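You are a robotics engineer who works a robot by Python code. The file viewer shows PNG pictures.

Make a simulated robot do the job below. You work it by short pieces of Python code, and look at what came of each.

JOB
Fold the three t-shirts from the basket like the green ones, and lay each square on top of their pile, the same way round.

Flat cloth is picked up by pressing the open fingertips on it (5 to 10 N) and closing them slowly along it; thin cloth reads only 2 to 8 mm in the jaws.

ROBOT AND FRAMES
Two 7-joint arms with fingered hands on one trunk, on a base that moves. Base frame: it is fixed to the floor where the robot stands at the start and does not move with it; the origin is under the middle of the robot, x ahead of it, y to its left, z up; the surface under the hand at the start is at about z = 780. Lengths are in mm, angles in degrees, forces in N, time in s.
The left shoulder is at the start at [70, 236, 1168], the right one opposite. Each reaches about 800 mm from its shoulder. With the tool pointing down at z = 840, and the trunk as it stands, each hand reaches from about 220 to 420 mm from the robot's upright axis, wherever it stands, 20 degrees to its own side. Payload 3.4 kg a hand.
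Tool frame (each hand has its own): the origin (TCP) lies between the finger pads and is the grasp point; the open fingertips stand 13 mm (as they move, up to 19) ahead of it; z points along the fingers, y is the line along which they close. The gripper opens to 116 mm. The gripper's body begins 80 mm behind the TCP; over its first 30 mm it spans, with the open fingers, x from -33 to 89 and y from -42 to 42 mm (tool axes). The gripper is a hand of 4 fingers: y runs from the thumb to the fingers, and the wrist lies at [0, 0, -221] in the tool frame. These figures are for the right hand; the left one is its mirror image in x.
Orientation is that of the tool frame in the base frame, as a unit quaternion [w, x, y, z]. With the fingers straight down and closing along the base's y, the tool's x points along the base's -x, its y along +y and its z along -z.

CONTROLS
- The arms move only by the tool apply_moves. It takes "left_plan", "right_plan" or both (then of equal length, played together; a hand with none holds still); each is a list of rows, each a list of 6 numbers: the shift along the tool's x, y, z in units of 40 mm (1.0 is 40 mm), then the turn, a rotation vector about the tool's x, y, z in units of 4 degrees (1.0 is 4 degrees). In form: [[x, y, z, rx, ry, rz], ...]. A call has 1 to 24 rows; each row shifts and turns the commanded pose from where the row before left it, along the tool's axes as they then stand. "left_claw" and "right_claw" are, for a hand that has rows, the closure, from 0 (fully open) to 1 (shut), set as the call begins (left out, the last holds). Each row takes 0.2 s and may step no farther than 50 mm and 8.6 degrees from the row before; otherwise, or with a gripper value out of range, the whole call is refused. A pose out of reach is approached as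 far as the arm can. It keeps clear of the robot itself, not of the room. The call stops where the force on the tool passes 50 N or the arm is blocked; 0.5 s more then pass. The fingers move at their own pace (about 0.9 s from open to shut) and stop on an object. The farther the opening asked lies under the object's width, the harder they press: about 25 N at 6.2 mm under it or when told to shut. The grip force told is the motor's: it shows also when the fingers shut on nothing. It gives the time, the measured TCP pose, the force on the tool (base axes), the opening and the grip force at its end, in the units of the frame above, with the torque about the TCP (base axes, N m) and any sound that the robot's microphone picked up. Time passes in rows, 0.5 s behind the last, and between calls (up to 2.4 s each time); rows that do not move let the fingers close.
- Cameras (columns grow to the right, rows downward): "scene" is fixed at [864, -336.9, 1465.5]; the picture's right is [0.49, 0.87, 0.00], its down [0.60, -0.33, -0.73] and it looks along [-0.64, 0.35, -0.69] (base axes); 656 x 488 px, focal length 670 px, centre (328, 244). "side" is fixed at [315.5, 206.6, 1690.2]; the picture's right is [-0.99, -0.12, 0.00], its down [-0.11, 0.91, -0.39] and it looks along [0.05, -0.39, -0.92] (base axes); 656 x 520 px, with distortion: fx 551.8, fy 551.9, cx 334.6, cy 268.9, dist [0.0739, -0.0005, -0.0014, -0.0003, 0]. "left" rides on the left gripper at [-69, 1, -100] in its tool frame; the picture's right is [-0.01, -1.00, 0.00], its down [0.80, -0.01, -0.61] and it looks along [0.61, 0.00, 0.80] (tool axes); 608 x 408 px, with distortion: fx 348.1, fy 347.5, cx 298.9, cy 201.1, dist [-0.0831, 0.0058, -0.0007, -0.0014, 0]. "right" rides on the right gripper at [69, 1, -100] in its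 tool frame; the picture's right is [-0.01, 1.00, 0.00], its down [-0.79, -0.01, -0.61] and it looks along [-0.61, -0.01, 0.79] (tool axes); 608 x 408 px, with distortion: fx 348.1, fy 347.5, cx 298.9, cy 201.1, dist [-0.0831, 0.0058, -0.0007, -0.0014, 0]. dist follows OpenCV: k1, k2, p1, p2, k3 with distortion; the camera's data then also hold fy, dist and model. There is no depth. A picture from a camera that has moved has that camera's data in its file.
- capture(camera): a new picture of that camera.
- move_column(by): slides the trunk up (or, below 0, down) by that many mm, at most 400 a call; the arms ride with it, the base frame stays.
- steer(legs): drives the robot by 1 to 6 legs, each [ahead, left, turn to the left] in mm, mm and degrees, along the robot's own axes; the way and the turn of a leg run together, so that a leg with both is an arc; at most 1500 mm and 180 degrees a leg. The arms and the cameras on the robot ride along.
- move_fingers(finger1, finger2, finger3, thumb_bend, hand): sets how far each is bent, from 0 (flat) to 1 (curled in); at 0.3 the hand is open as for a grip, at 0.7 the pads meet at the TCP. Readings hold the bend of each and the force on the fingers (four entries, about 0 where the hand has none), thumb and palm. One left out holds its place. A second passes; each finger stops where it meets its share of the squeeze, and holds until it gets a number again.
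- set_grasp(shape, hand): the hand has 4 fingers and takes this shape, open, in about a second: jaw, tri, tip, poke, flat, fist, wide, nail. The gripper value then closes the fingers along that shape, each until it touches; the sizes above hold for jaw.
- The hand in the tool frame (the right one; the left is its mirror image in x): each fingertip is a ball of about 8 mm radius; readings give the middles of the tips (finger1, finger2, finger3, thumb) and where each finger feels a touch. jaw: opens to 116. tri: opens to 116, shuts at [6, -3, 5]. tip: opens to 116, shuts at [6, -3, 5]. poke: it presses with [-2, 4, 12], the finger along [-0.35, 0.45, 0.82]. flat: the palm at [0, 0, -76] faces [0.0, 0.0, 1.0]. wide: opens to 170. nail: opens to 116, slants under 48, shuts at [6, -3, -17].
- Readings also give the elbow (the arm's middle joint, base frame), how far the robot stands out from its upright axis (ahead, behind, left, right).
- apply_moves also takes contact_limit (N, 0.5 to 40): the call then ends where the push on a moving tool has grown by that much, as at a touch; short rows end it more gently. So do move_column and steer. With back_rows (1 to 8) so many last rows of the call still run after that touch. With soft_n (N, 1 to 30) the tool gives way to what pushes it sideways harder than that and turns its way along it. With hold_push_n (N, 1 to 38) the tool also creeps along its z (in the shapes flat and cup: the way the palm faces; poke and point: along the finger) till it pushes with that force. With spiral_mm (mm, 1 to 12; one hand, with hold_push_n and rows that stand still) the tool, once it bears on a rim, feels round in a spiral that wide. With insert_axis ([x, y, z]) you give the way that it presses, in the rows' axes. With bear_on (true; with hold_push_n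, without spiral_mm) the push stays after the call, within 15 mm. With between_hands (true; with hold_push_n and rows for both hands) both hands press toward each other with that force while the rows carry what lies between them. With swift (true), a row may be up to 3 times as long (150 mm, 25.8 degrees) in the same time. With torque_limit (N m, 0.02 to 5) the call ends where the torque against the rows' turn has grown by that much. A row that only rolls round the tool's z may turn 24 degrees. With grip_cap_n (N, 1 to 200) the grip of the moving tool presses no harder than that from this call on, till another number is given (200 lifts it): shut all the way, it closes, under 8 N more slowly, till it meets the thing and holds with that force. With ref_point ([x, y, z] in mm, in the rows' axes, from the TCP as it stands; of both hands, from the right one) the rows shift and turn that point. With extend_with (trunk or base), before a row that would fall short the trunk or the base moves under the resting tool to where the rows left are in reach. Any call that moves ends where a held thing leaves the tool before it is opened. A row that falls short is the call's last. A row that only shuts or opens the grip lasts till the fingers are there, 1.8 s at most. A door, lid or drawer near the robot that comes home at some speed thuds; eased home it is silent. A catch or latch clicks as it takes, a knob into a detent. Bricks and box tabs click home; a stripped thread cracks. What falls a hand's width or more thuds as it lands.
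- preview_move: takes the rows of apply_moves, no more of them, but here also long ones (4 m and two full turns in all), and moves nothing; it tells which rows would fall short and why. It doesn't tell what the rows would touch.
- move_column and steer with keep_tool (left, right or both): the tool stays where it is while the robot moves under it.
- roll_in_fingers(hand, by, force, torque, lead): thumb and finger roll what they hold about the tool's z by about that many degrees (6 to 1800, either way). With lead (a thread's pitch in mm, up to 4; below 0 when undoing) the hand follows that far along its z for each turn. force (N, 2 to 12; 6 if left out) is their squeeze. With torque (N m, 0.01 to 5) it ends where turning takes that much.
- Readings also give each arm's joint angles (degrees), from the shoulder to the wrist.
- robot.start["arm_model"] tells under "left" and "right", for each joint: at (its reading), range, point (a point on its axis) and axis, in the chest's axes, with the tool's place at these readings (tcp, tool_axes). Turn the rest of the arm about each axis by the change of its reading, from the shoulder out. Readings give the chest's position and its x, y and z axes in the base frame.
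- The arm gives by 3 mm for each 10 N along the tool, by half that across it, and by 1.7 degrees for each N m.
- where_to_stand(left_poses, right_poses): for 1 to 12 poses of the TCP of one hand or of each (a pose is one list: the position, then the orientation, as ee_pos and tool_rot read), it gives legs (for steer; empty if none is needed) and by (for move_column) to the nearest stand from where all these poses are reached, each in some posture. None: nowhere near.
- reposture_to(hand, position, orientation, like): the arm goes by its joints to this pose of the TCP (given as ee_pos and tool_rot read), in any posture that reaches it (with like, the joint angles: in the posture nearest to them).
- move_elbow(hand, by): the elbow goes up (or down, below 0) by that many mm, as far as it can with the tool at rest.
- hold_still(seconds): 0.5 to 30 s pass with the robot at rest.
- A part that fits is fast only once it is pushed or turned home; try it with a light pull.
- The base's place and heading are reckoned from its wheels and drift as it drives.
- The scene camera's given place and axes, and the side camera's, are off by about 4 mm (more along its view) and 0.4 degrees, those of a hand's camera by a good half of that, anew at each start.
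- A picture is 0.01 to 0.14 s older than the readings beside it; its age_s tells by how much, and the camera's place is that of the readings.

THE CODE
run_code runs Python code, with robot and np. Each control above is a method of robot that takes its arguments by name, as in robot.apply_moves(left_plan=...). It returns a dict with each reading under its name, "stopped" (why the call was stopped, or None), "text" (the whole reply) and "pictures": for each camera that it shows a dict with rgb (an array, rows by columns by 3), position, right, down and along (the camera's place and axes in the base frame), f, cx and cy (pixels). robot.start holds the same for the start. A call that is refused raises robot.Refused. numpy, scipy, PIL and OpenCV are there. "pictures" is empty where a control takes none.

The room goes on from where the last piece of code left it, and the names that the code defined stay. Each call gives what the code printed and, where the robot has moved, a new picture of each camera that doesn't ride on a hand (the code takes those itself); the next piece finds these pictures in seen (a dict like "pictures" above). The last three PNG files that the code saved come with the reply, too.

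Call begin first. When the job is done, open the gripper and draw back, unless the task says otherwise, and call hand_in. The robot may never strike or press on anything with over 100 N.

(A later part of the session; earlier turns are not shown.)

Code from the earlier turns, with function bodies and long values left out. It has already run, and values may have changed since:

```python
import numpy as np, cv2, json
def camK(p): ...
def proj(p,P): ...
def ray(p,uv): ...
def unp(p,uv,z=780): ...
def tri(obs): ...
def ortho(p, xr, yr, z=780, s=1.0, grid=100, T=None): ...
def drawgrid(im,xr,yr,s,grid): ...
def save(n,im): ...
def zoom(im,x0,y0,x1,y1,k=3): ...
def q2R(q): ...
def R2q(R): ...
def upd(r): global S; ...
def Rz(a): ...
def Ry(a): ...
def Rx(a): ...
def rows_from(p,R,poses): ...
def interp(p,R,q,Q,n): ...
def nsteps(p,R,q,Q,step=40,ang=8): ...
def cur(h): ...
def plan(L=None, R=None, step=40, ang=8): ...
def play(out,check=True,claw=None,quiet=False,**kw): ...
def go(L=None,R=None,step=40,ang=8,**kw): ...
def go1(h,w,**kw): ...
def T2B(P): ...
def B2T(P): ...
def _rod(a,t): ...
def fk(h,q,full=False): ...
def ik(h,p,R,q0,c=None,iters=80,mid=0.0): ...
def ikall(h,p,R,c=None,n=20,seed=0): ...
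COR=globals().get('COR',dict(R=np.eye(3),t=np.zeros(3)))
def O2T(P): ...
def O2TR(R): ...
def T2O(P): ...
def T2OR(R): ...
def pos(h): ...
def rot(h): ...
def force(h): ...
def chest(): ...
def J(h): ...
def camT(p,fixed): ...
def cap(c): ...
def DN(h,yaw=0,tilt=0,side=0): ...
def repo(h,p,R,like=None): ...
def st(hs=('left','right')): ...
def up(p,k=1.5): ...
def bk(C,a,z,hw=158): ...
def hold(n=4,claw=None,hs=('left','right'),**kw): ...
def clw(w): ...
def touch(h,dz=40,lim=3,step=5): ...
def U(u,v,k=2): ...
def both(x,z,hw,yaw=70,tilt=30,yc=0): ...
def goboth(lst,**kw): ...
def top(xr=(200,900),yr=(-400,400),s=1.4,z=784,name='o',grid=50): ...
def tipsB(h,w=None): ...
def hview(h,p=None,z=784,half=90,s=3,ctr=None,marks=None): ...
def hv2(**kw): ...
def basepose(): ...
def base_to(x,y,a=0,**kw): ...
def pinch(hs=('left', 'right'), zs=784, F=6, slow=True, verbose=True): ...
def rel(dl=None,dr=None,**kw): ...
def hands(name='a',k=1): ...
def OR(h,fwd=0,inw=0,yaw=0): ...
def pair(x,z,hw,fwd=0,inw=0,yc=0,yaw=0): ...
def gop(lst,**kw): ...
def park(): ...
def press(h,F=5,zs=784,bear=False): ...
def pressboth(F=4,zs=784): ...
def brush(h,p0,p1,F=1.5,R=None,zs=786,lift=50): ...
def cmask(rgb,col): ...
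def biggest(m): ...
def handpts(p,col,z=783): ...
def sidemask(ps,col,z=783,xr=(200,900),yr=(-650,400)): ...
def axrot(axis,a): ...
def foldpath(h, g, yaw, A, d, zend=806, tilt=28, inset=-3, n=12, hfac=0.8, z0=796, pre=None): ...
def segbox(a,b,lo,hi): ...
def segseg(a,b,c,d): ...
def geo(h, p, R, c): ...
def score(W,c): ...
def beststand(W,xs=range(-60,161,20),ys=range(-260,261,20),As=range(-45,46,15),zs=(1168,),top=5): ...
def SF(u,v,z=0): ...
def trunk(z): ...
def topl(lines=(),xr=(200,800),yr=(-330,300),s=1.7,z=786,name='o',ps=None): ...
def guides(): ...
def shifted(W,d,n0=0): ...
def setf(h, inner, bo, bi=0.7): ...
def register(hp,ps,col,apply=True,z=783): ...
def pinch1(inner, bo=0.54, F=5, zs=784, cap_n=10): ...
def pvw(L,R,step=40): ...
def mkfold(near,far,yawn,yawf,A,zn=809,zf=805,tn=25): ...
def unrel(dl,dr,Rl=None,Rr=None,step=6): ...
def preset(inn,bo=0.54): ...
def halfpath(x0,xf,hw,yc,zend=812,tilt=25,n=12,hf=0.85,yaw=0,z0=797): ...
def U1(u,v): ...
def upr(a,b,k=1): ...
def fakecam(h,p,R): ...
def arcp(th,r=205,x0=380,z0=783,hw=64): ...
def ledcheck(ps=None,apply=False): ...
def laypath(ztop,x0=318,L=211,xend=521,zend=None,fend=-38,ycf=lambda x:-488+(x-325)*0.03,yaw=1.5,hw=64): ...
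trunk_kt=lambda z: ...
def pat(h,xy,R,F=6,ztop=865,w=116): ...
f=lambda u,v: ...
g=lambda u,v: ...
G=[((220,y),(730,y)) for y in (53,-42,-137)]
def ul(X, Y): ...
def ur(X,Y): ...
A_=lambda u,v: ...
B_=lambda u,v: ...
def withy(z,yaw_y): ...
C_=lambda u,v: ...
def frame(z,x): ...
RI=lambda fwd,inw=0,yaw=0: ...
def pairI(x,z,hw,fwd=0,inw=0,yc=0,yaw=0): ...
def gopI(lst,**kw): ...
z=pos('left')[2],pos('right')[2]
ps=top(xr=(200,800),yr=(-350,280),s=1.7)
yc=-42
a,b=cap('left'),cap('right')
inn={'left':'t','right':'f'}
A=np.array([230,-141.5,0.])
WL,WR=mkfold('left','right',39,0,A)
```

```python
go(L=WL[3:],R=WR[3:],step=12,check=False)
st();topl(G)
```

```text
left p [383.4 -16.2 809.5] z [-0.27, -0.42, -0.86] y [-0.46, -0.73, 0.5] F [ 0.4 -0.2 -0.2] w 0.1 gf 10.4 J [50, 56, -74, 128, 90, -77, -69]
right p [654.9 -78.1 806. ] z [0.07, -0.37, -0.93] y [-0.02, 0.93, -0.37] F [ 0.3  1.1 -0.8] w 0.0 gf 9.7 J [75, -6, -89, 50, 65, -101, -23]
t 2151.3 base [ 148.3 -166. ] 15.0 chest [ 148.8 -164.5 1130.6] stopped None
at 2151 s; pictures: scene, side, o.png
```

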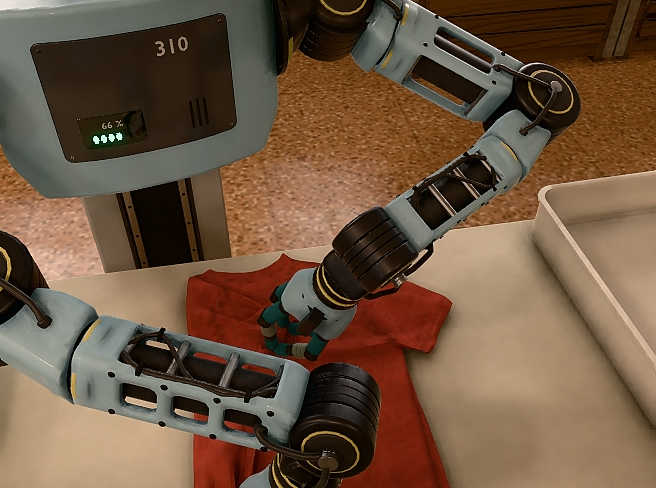

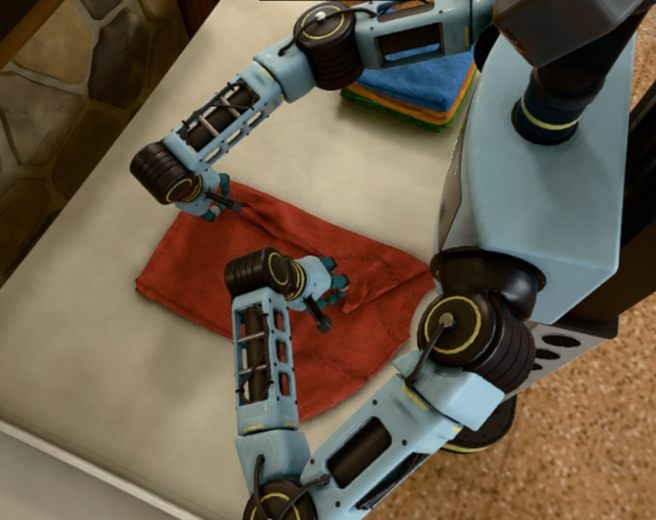

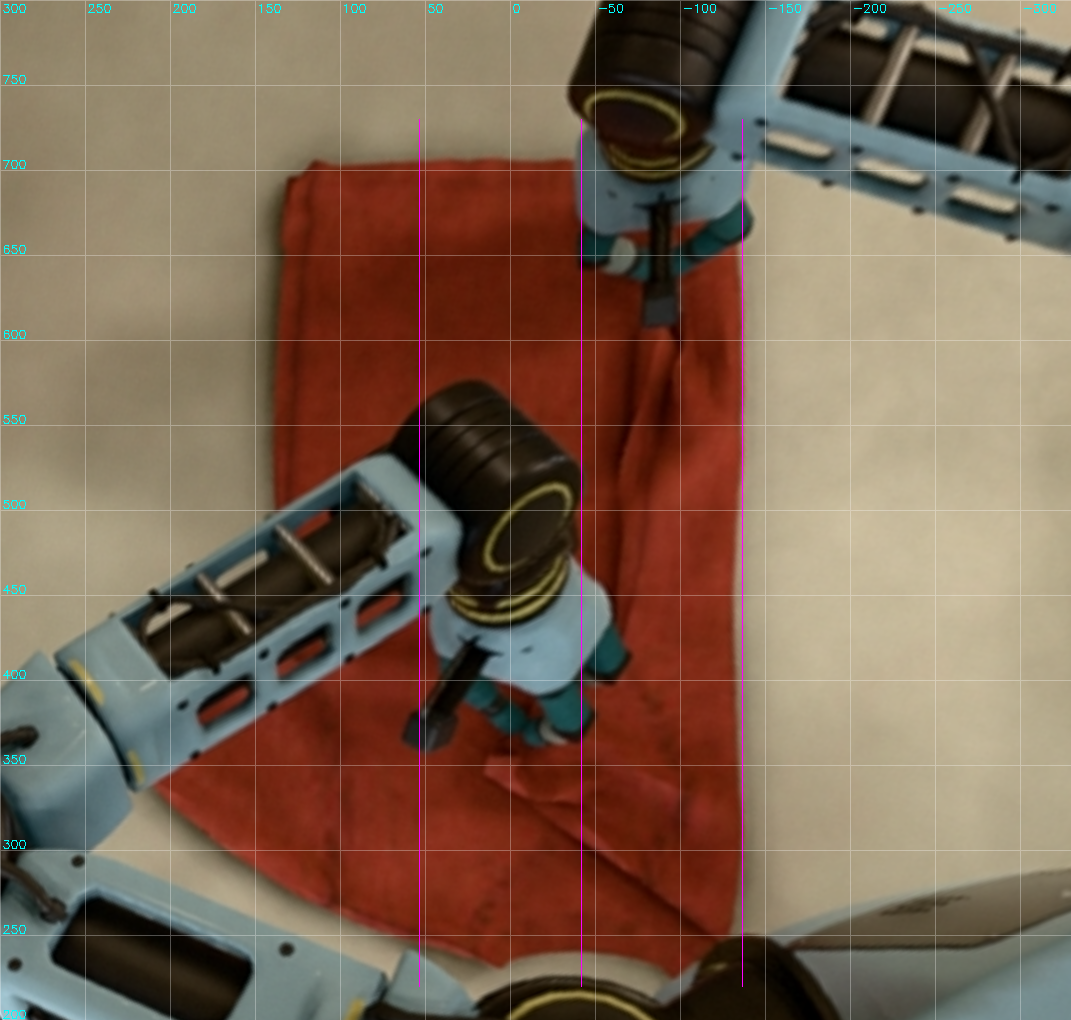

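```python
for h in inn: setf(h,inn[h],0.6)
unrel([11,19,3],[0,20,3])
for i in range(2): rel([0,4,30],[0,0,30],step=12,quiet=True)
go(L=([440,60,930],DN('left',-10)),R=([640,-200,930],DN('right',0)),claw=0)
base_to(20,-60,0);trunk(1160);park()
ps=topl(G)
```

```text
stopped in row 4 (left hand): the held thing left the tool; the commanded pose is now the measured one
stopped in row 2 (right hand): the held thing left the tool; the commanded pose is now the measured one
at 2168 s; pictures: scene, side, o.png
```

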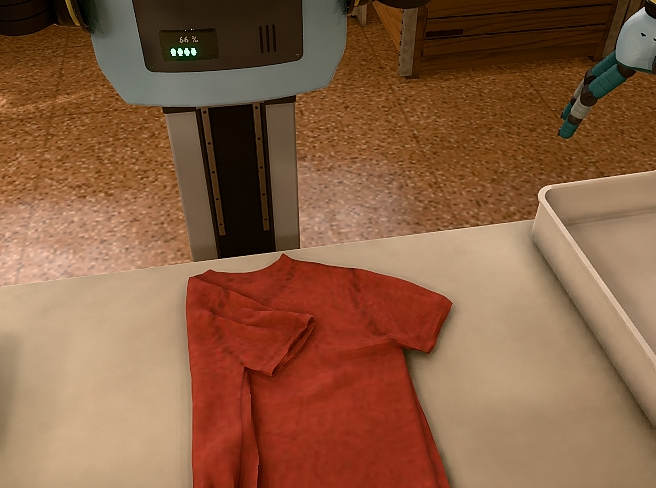

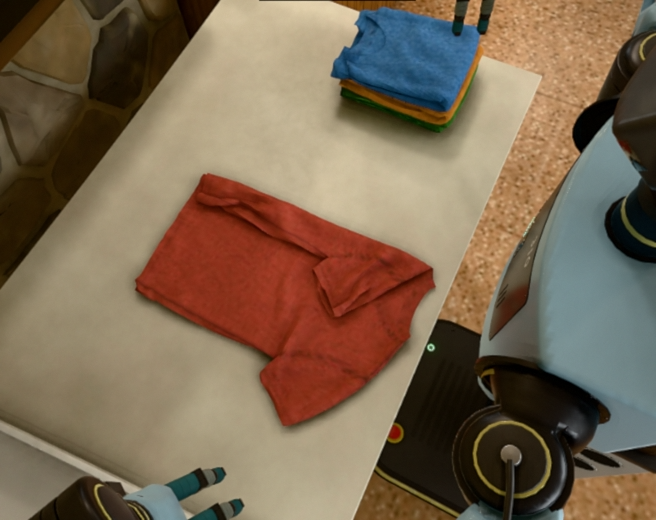

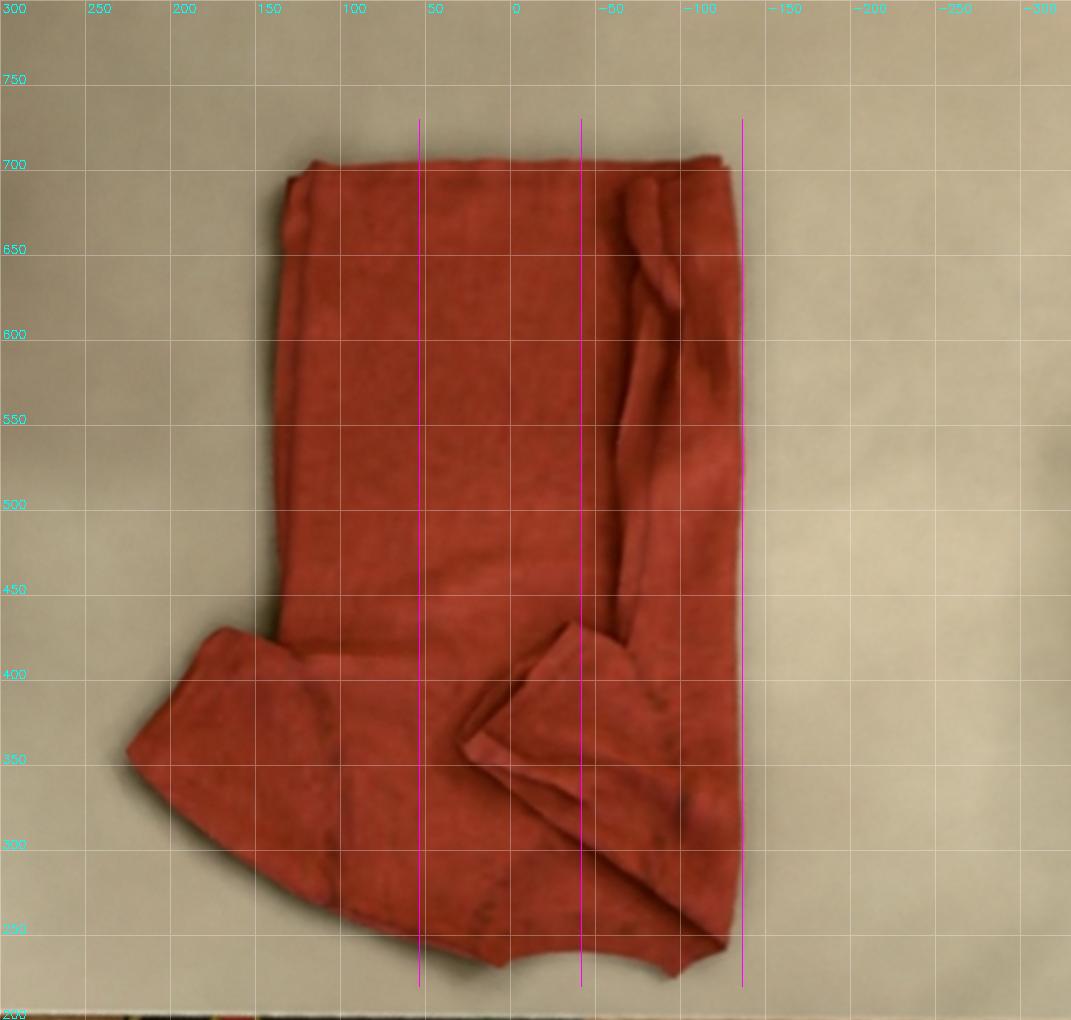

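```python
go(L=([420,160,960],DN('left',0)),R=([400,-140,960],DN('right',0)))
base_to(125,yc+115,-13)
trunk(1125)
go(L=([650,140,900],DN('left',0)),R=([420,120,900],DN('right',-25,-10)))
go(L=([660,112,870],DN('left',0)),R=([382,181,870],DN('right',-36)))
inn={'left':'f','right':'t'}
preset(inn,0.53)
go(L=([660,112,820],DN('left',0)),R=([382,181,820],DN('right',-36)),step=20)
st();hv2()
ax=-0.9;A=np.array([230,56,0.])
WL,WR=mkfold('right','left',-36,0,A,zn=815)
```

```text
left p [658.6 110.8 819.5] z [0.0, -0.0, -1.0] y [0.01, -1.0, 0.0] F [ 0.5  0.4 -0.6] w 25.7 gf 0.1 J [65, 36, -71, 92, 70, -93, -26]
right p [381.1 180.3 816.8] z [-0.0, -0.0, -1.0] y [0.59, 0.81, -0.0] F [ 0.1 -0.3  0.2] w 25.4 gf 0.2 J [72, -19, -96, 94, 73, -91, 47]
t 2183.6 base [139.4  63.6] -9.0 chest [ 138.2   60.5 1127.1] stopped None
ok 15
18 22 4
at 2184 s; pictures: scene, side, h.png
```

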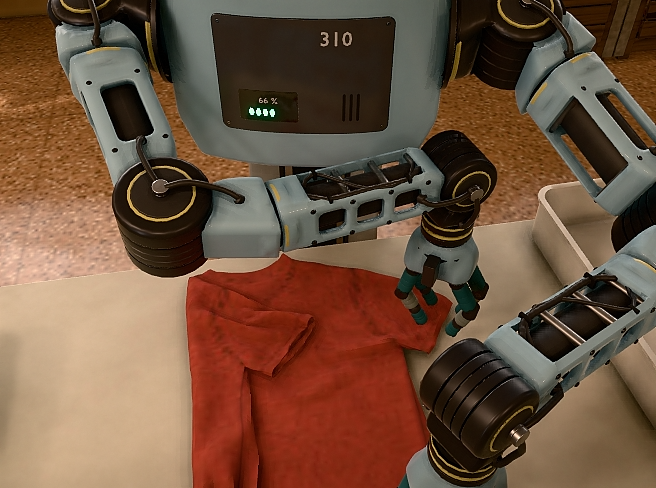

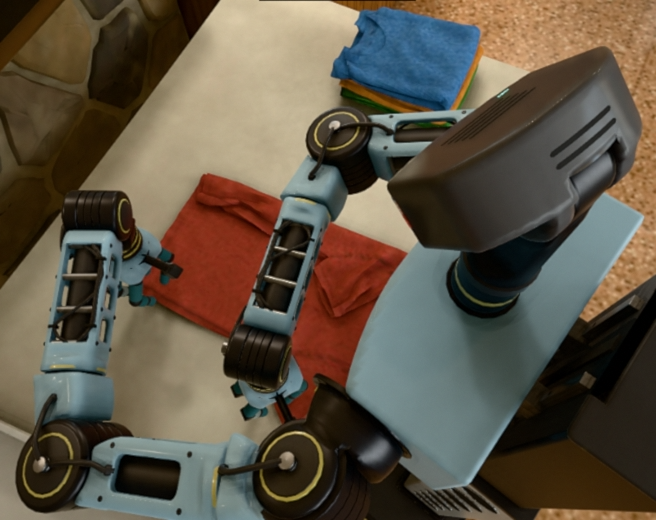

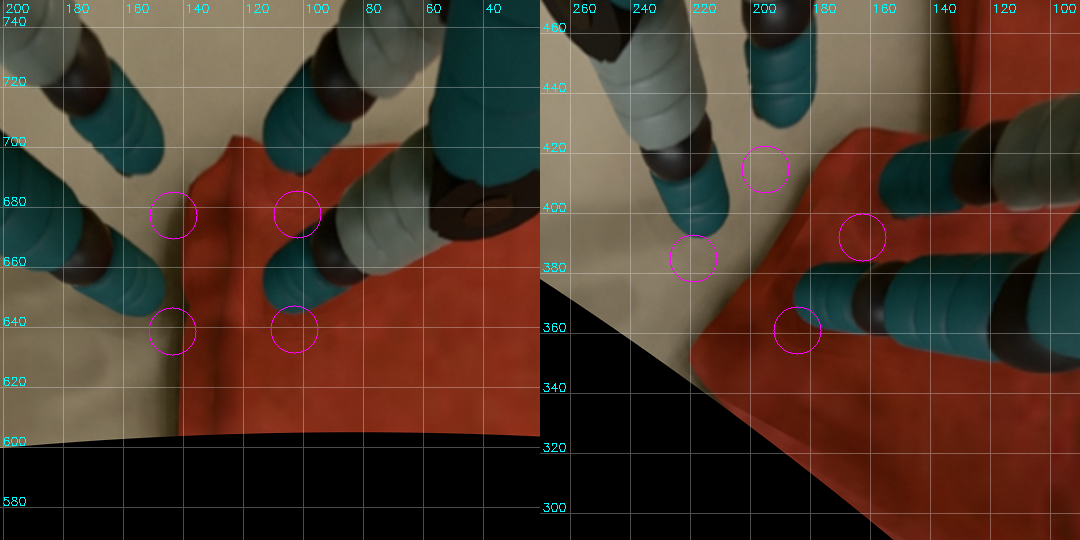

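```python
def corr(dx,dy,da,c):
    c=np.array([*c,0.]);R=Rz(da);COR['t']=R@(COR['t']-c)+c+[dx,dy,0];COR['R']=R@COR['R']
corr(2,0,-2.0,(520,150))
go(L=([660,113,820],DN('left',0)),R=([381,181,820],DN('right',-37)),step=20)
hv2()
pinch1(inn,F=7)
WL,WR=mkfold('right','left',-37,0,A,zn=815)
go(L=WL[:3],R=WR[:3],step=12)
st();hands('a')
```

```text
pressed {'left': (794.6, 5.6), 'right': (794.6, 5.9)} {'left': (0.0, [660.4, 113.7, 795.3]), 'right': (0.0, [381.1, 179.7, 795.7])}
ok 15
18 22 4
left p [660.1  90.3 831.6] z [0.02, 0.11, -0.99] y [-0.0, -0.99, -0.11] F [-0.3 -0.8 -0.1] w 0.0 gf 9.7 J [69, 30, -75, 88, 68, -99, -22]
right p [379.1 135.7 874.1] z [-0.3, 0.12, -0.95] y [0.35, 0.94, 0.01] F [ 1.4  0.3 -1.3] w 0.0 gf 10.3 J [70, -3, -84, 101, 90, -94, 20]
t 2194.4 base [138.6  76.9] -9.0 chest [ 138.4   73.7 1125.5] stopped None
at 2194 s; pictures: scene, side, h.png, a.png
```

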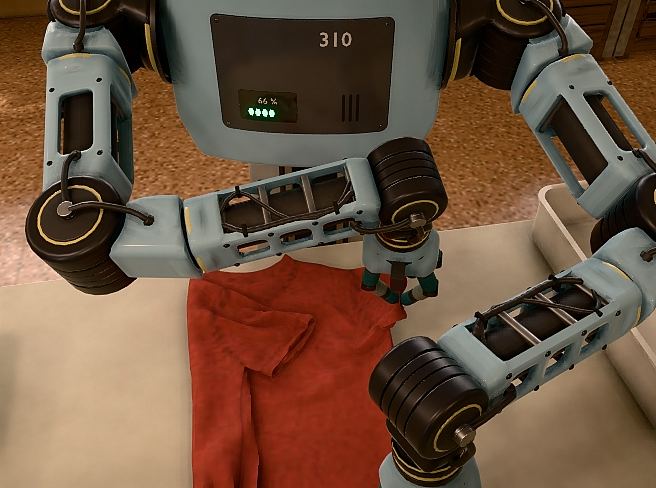

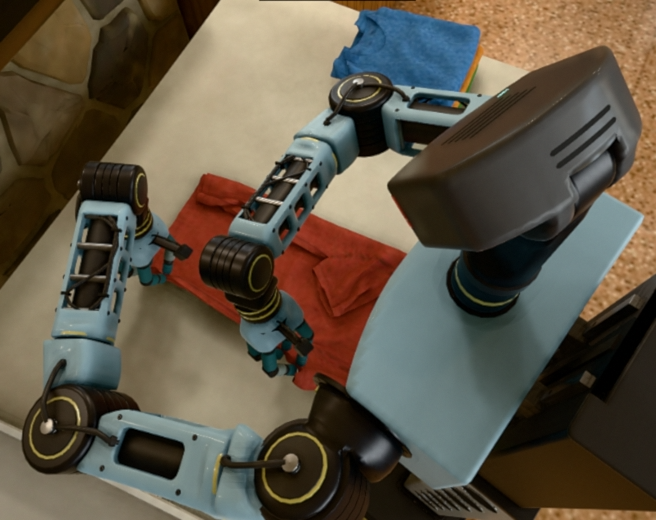

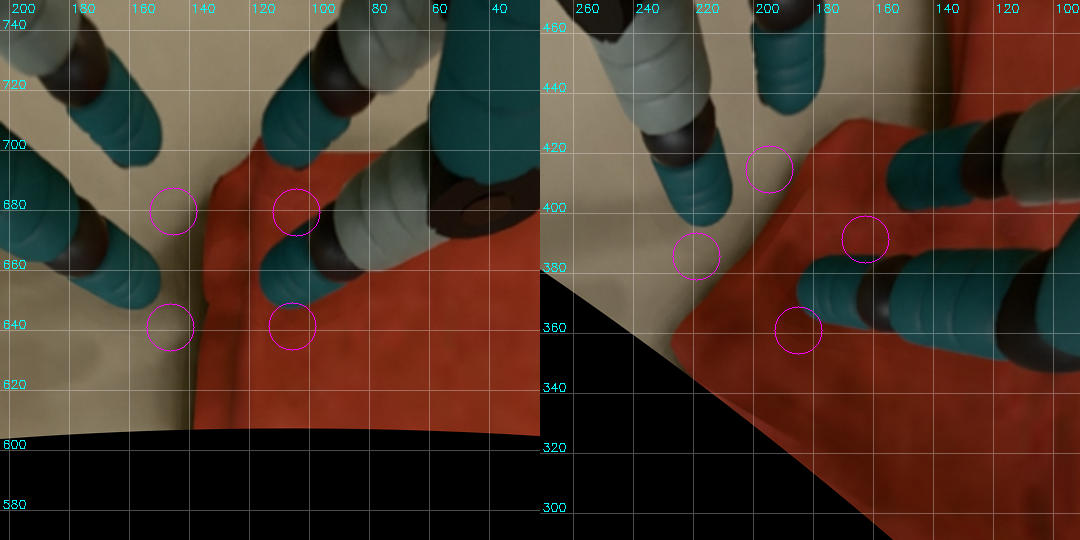

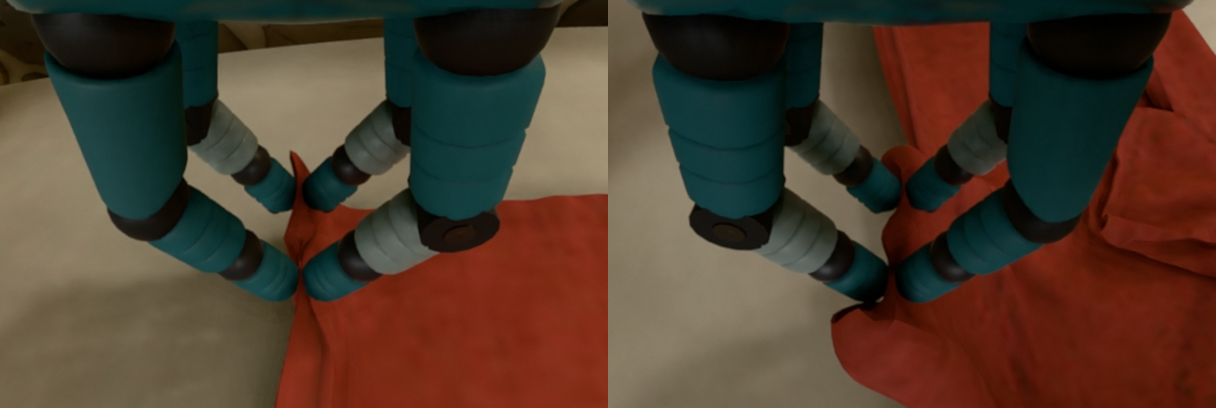

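```python
go(L=WL[3:],R=WR[3:],step=12,check=False)
G=[((220,y),(730,y)) for y in (55,-40,-135)]
st();topl(G)
```

```text
left p [658.3 -15.9 807.2] z [0.07, 0.37, -0.92] y [-0.01, -0.93, -0.38] F [-0.2  1.   0.5] w 0.0 gf 9.8 J [73, -6, -84, 47, 60, -103, -25]
right p [377.2 -74.7 816.3] z [-0.28, 0.42, -0.86] y [-0.44, 0.74, 0.51] F [ 0.  -0.6  0.6] w 0.0 gf 10.1 J [50, 52, -71, 126, 91, -81, -68]
t 2204.1 base [138.6  76.9] -9.0 chest [ 136.8   72.1 1126.7] stopped None
at 2204 s; pictures: scene, side, o.png
```

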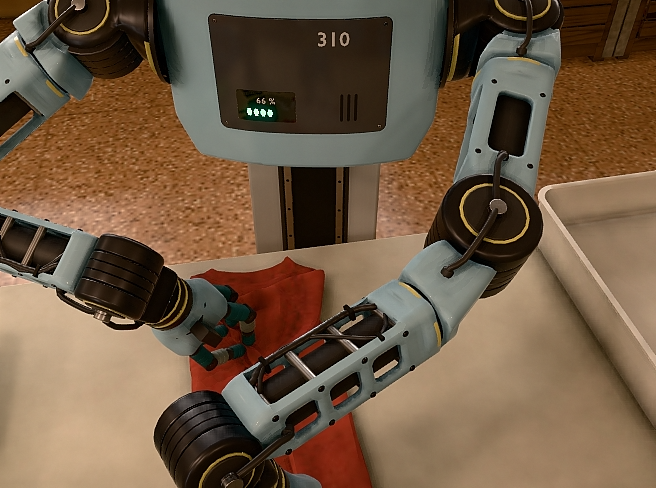

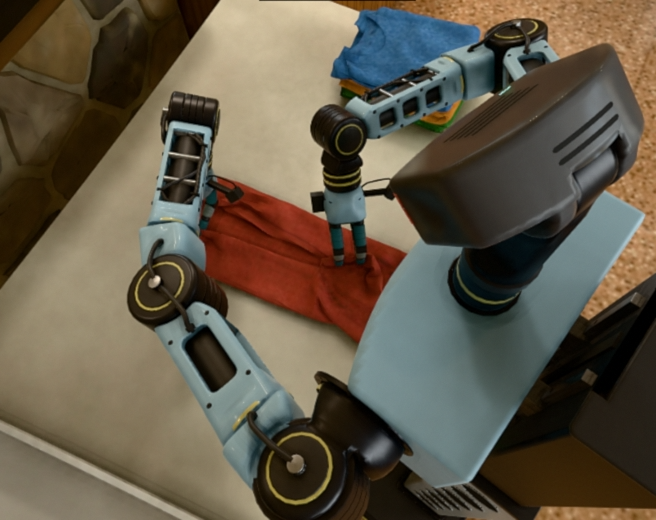

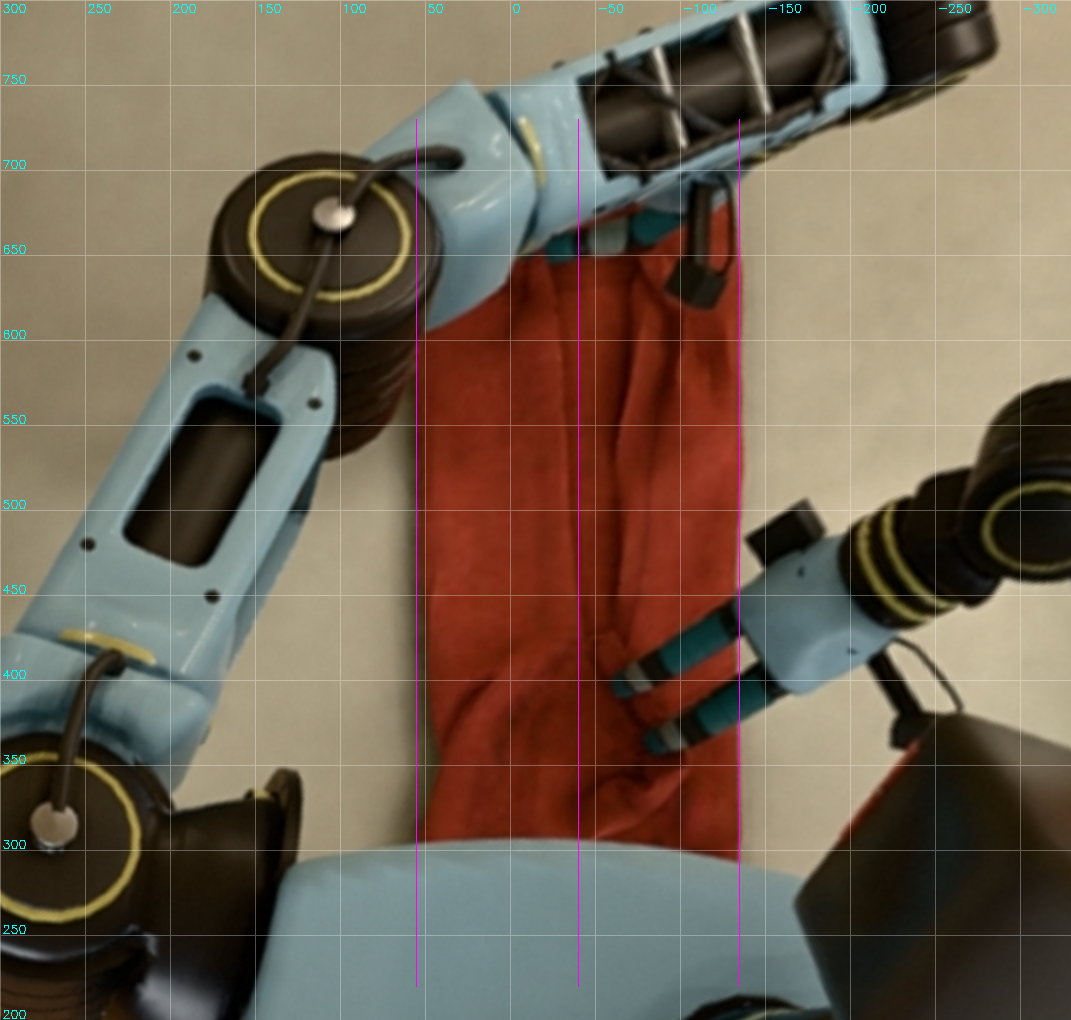

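```python
rel([0,7,0],[0,9,0],step=4)
for h in inn: setf(h,inn[h],0.6)
unrel([0,-20,3],[9,-19,3])
for i in range(2): rel([0,0,30],[0,-4,30],step=12,quiet=True)
go(L=([640,120,930],DN('left',0)),R=([440,-140,930],DN('right',10)),claw=0)
base_to(-50,-42,0);trunk(1160);park()
ledcheck()
ps=topl(G)
```

```text
stopped in row 4 (right hand): the held thing left the tool; the commanded pose is now the measured one
LED offset [ 6.4 -7.8 -0. ] 39
at 2222 s; pictures: scene, side, o.png
```

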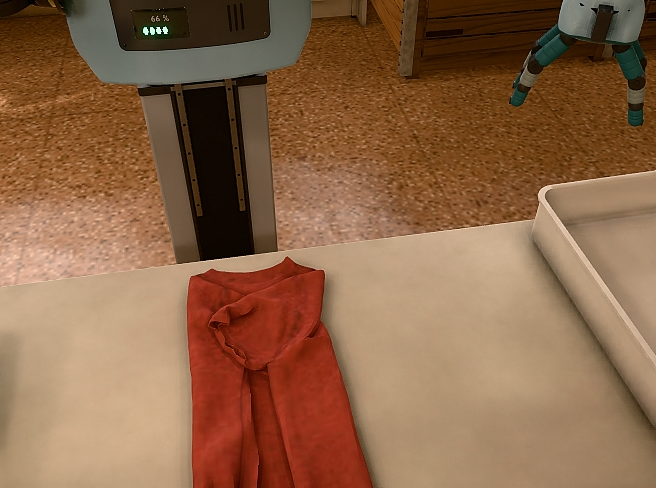

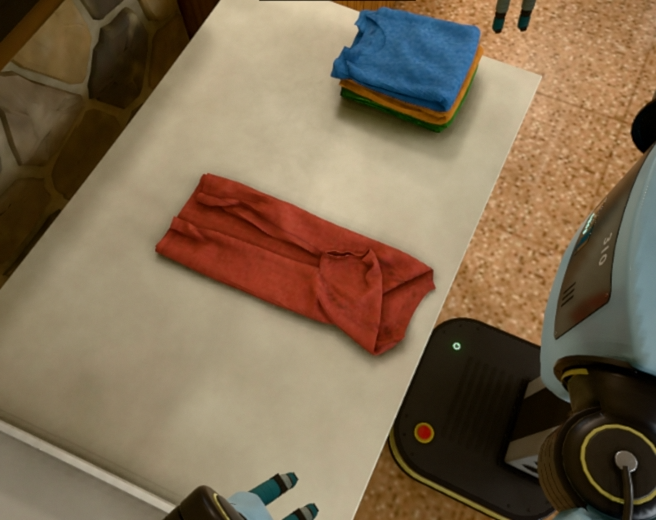

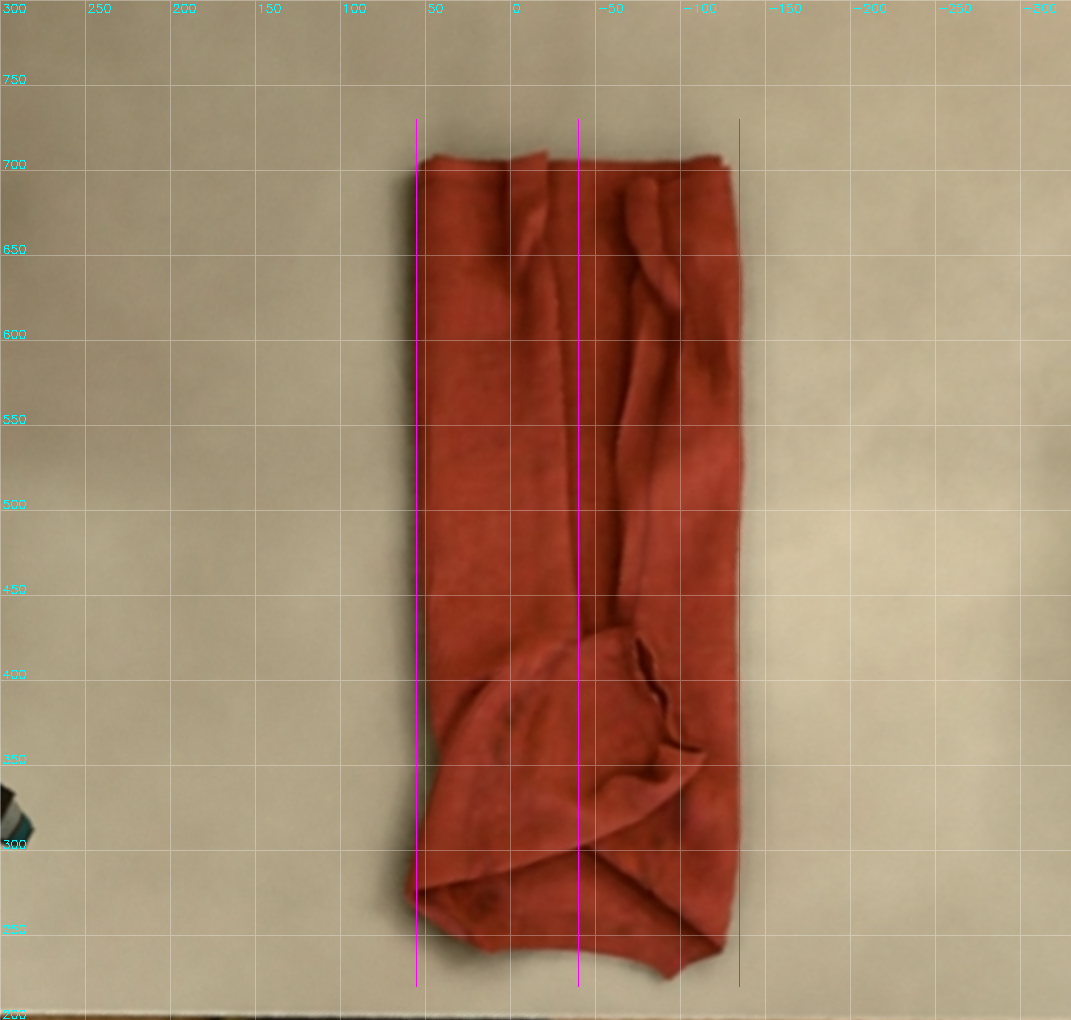

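```python
ledcheck(apply=True)
gop([(330,890,125,0,0,-42)],claw=0)
a,b=cap('left'),cap('right')
save('a',np.vstack([up(a,2)[60:660],up(b,2)[60:660]]))
save('h',np.hstack([hview('left',a,half=110,s=3,ctr=(325,-40),marks=[],z=788),hview('right',b,half=110,s=3,ctr=(325,-40),marks=[],z=788)]))
```

```text
LED offset [ 6.2 -7.7 -0. ] 40
at 2225 s; pictures: scene, side, a.png, h.png
```

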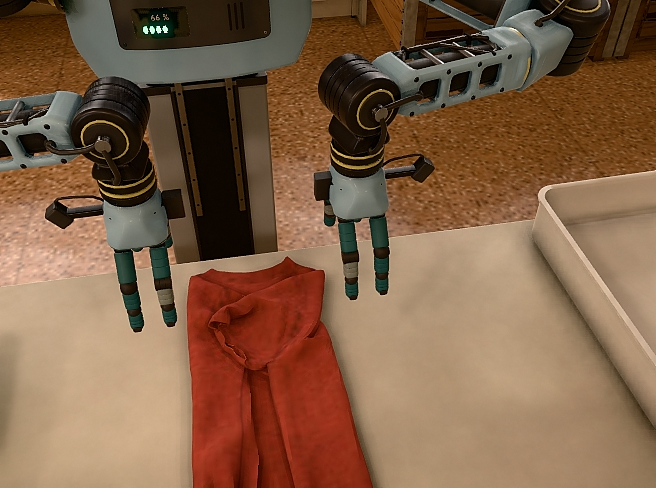

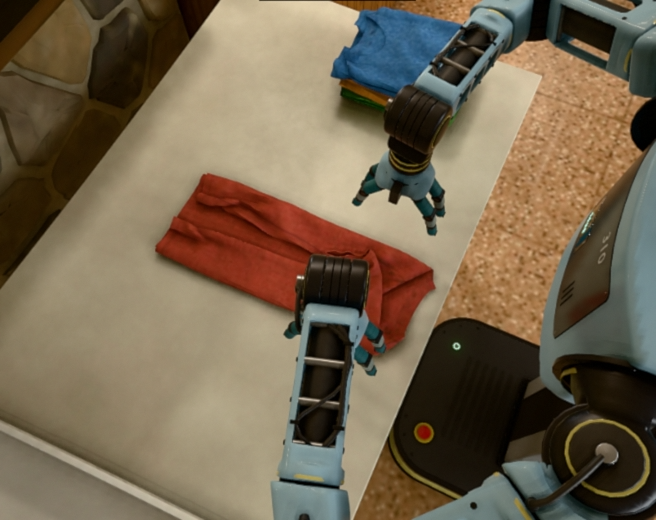

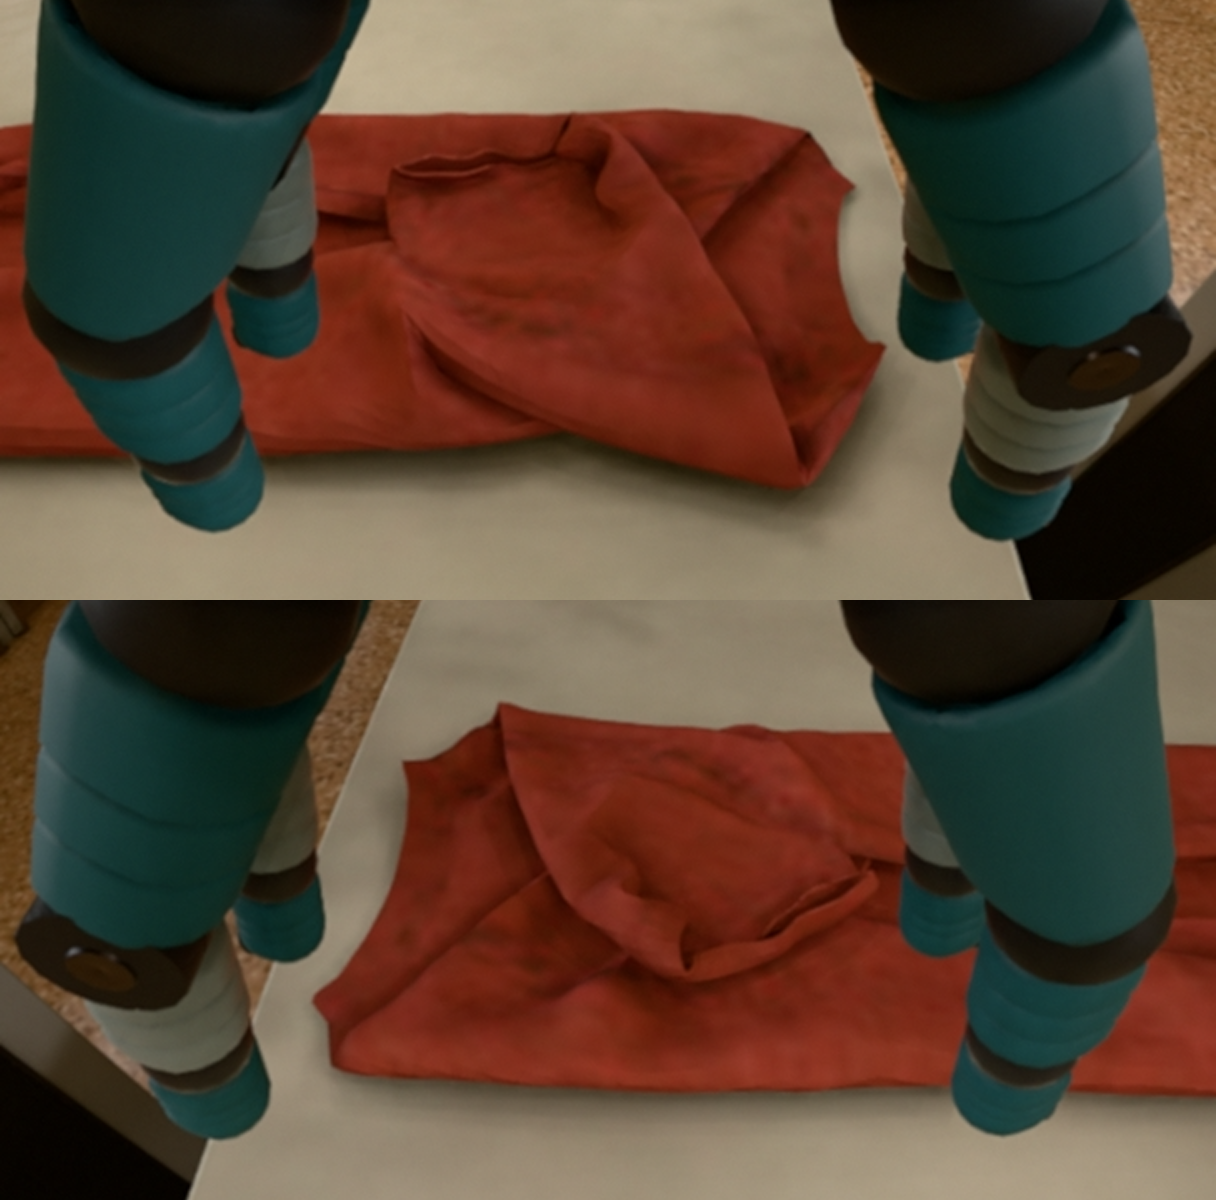

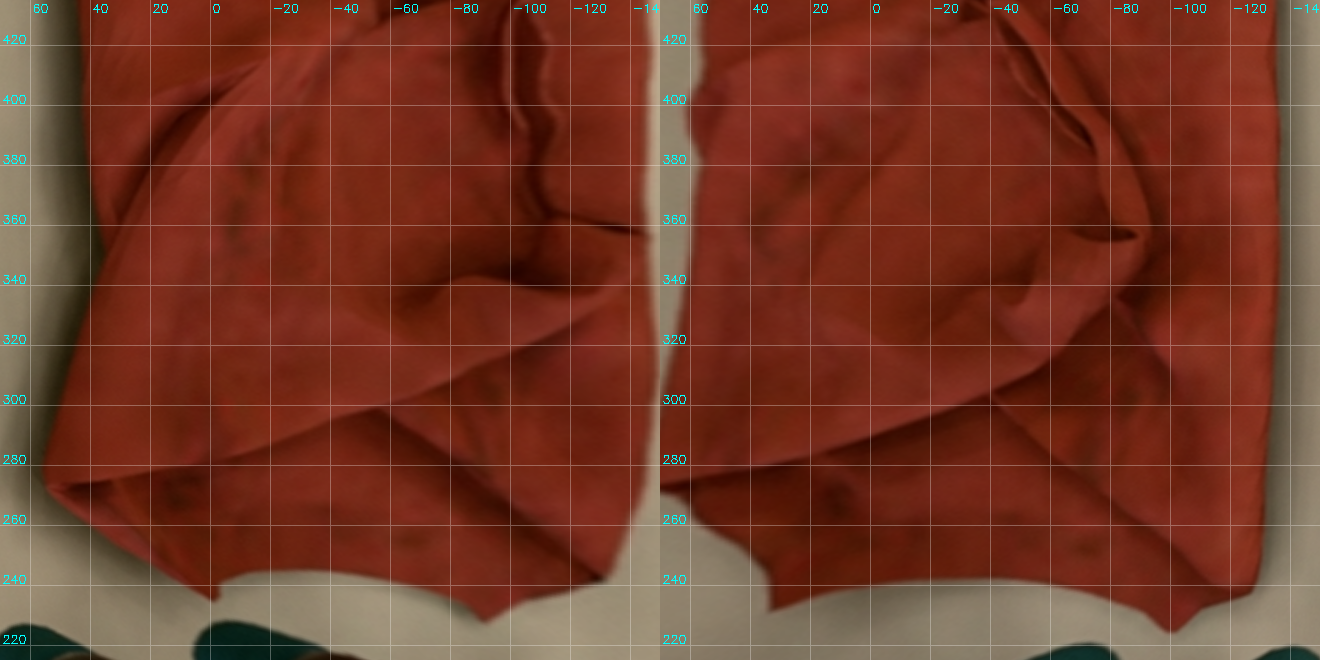

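```python
P,e=tri([(a,U(572,115+60)),(b,U(688,968-600+60))]);print(P,e)
go(L=([330,150,900],None),R=([P[0]-6,P[1]-11,860],OR('right')),claw={'right':clw(34)})
go(R=([P[0]-6,P[1]-11,max(813,P[2]+3)],None),step=8,contact_limit=3)
p1=cap('right')
hold(9,1.0,hs=['right'],grip_cap_n=10)
go(R=(pos('right')+[-8,-5,4],None),step=5)
p2=cap('right')
go(R=([P[0]-30,P[1]-24,814],OR('right',0,0,-12)),step=5)
p3=cap('right');st(['right'])
save('a',np.hstack([up(p,1)[0:,100:500] for p in (p1,p2,p3)]))
```

```text
[ 353.3 -106.4  813.6] [0.3, 0.3]
right p [ 323.3 -130.1  815.9] z [0.0, -0.0, -1.0] y [-0.98, 0.21, -0.0] F [-0.1 -0.  -0.6] w 0.0 gf 9.9 J [60, 31, -84, 115, 62, -92, -86]
t 2234.2 base [-30.1 -75.5] 4.6 chest [ -31.4  -73.  1164.5] stopped None
at 2234 s; pictures: scene, side, a.png
```

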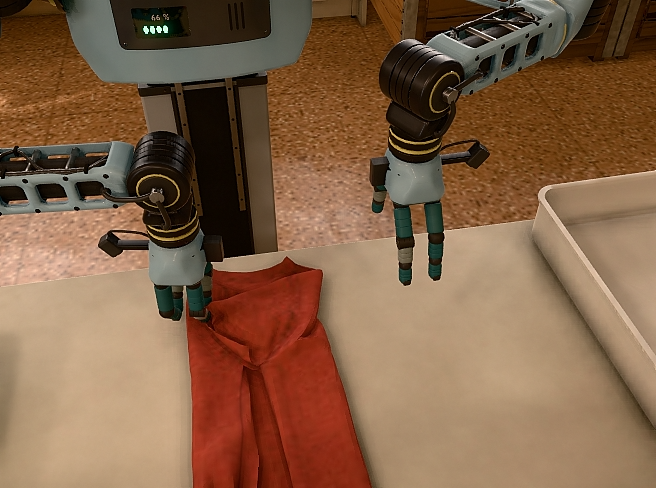

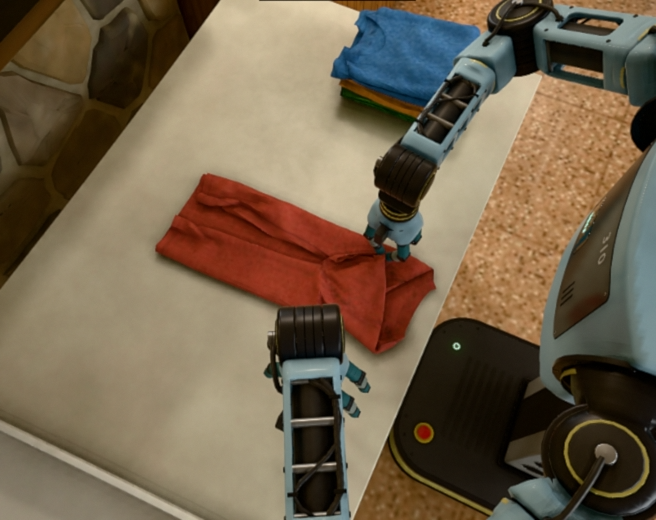

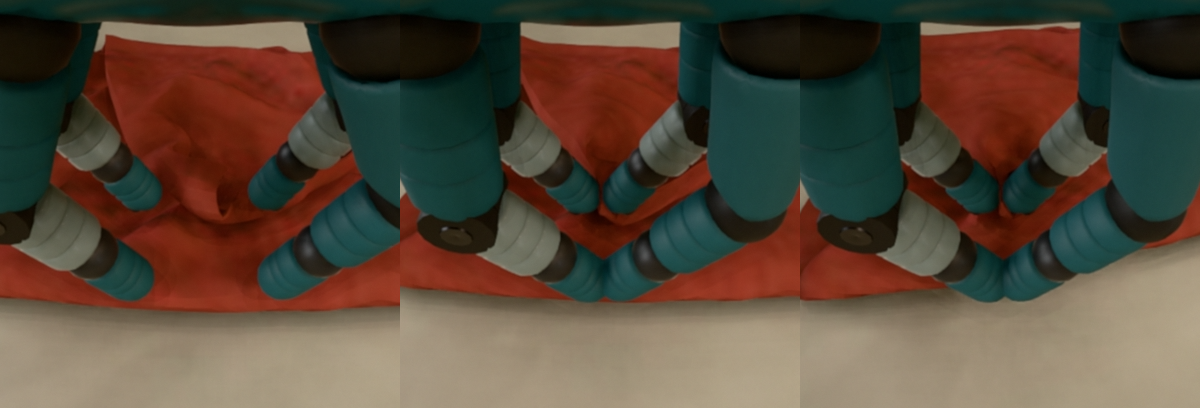

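```python
go(L=([310,25,860],OR('left')),claw=clw(50))
press('left',5,zs=790)
hold(4,clw(34),hs=['right'])
rel(None,[0,-6,8],step=6,quiet=True);rel(None,[0,0,50],step=15,quiet=True)
rel([0,0,50],None,step=12,quiet=True)
gop([(350,950,200,0,0,-42)],claw=0)
park();ps=topl(G)
```

```text
at 2251 s; pictures: scene, side, o.png
```

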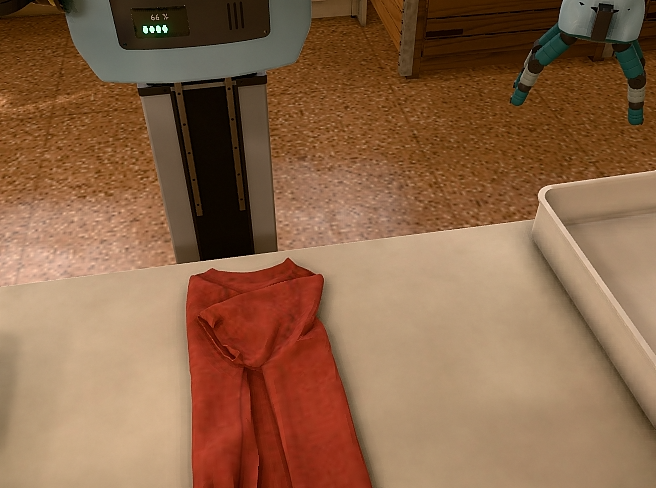

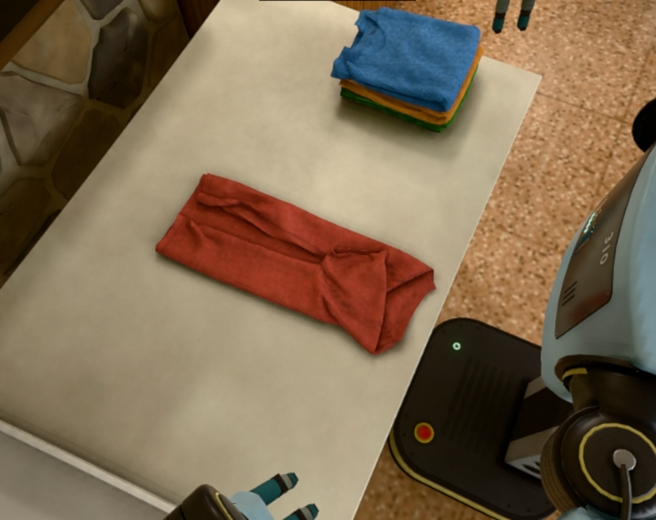

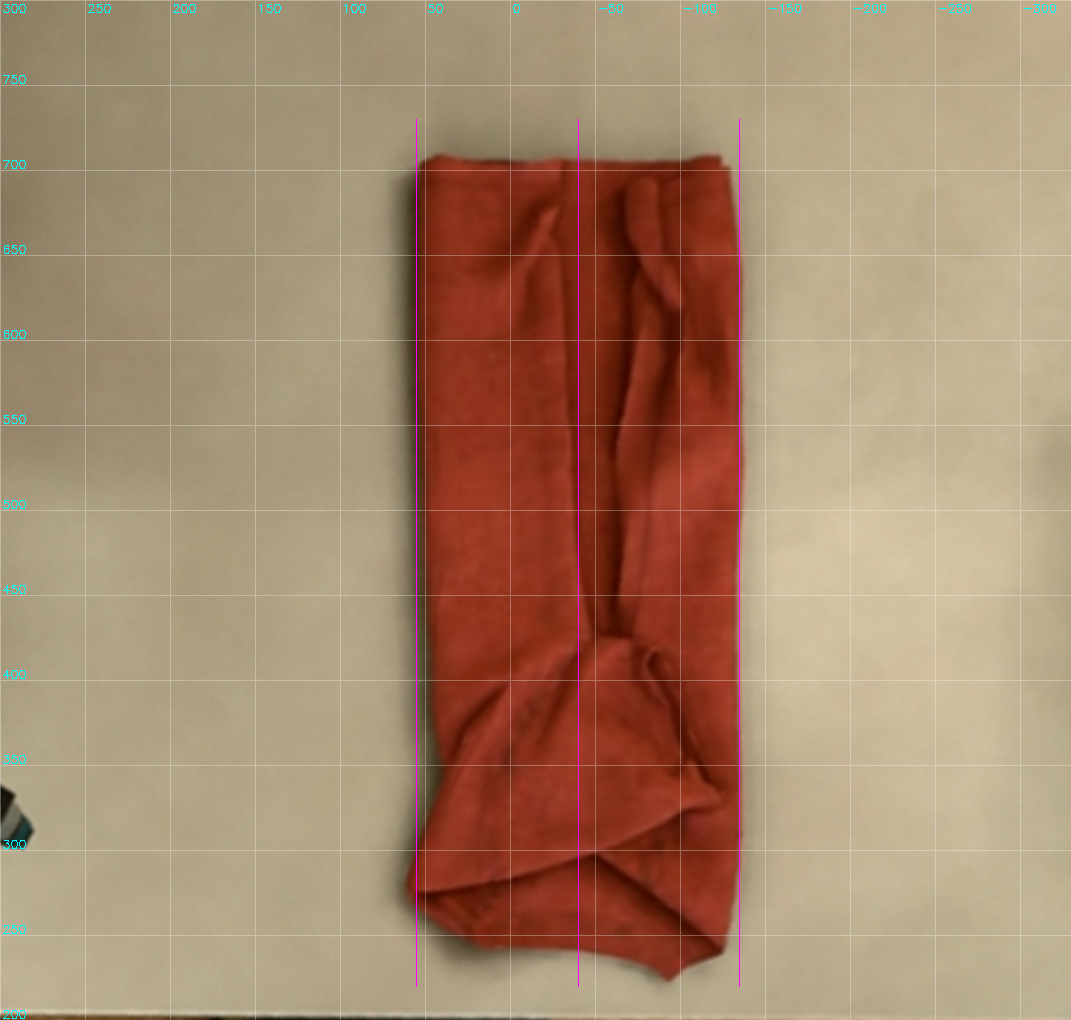

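```python
yc=-39
gop([(400,950,200,0,0,yc)],claw=0)
base_to(150,yc,0);trunk(1140)
gop([(650,900,110,0,0,yc),(680,870,80,0,0,yc)])
inn={'left':'f','right':'f'}
preset(inn,0.52)
gop([(681,825,63,0,0,yc)],step=20)
st();hv2(z=788)
```

```text
left p [682.2  26.4 827.5] z [-0.0, 0.0, -1.0] y [-1.0, -0.0, 0.0] F [ 0.7  0.1 -0.3] w 27.5 gf 0.0 J [73, 17, -80, 71, 73, -89, -127]
right p [ 679.8 -104.   826.1] z [0.0, -0.0, -1.0] y [-1.0, 0.0, -0.0] F [ 0.   0.7 -0.4] w 27.6 gf 0.0 J [70, 16, -76, 71, 69, -91, -128]
t 2265.2 base [143.1 -38.5] 4.6 chest [ 146.6  -38.3 1137.9] stopped None
at 2265 s; pictures: scene, side, h.png
```

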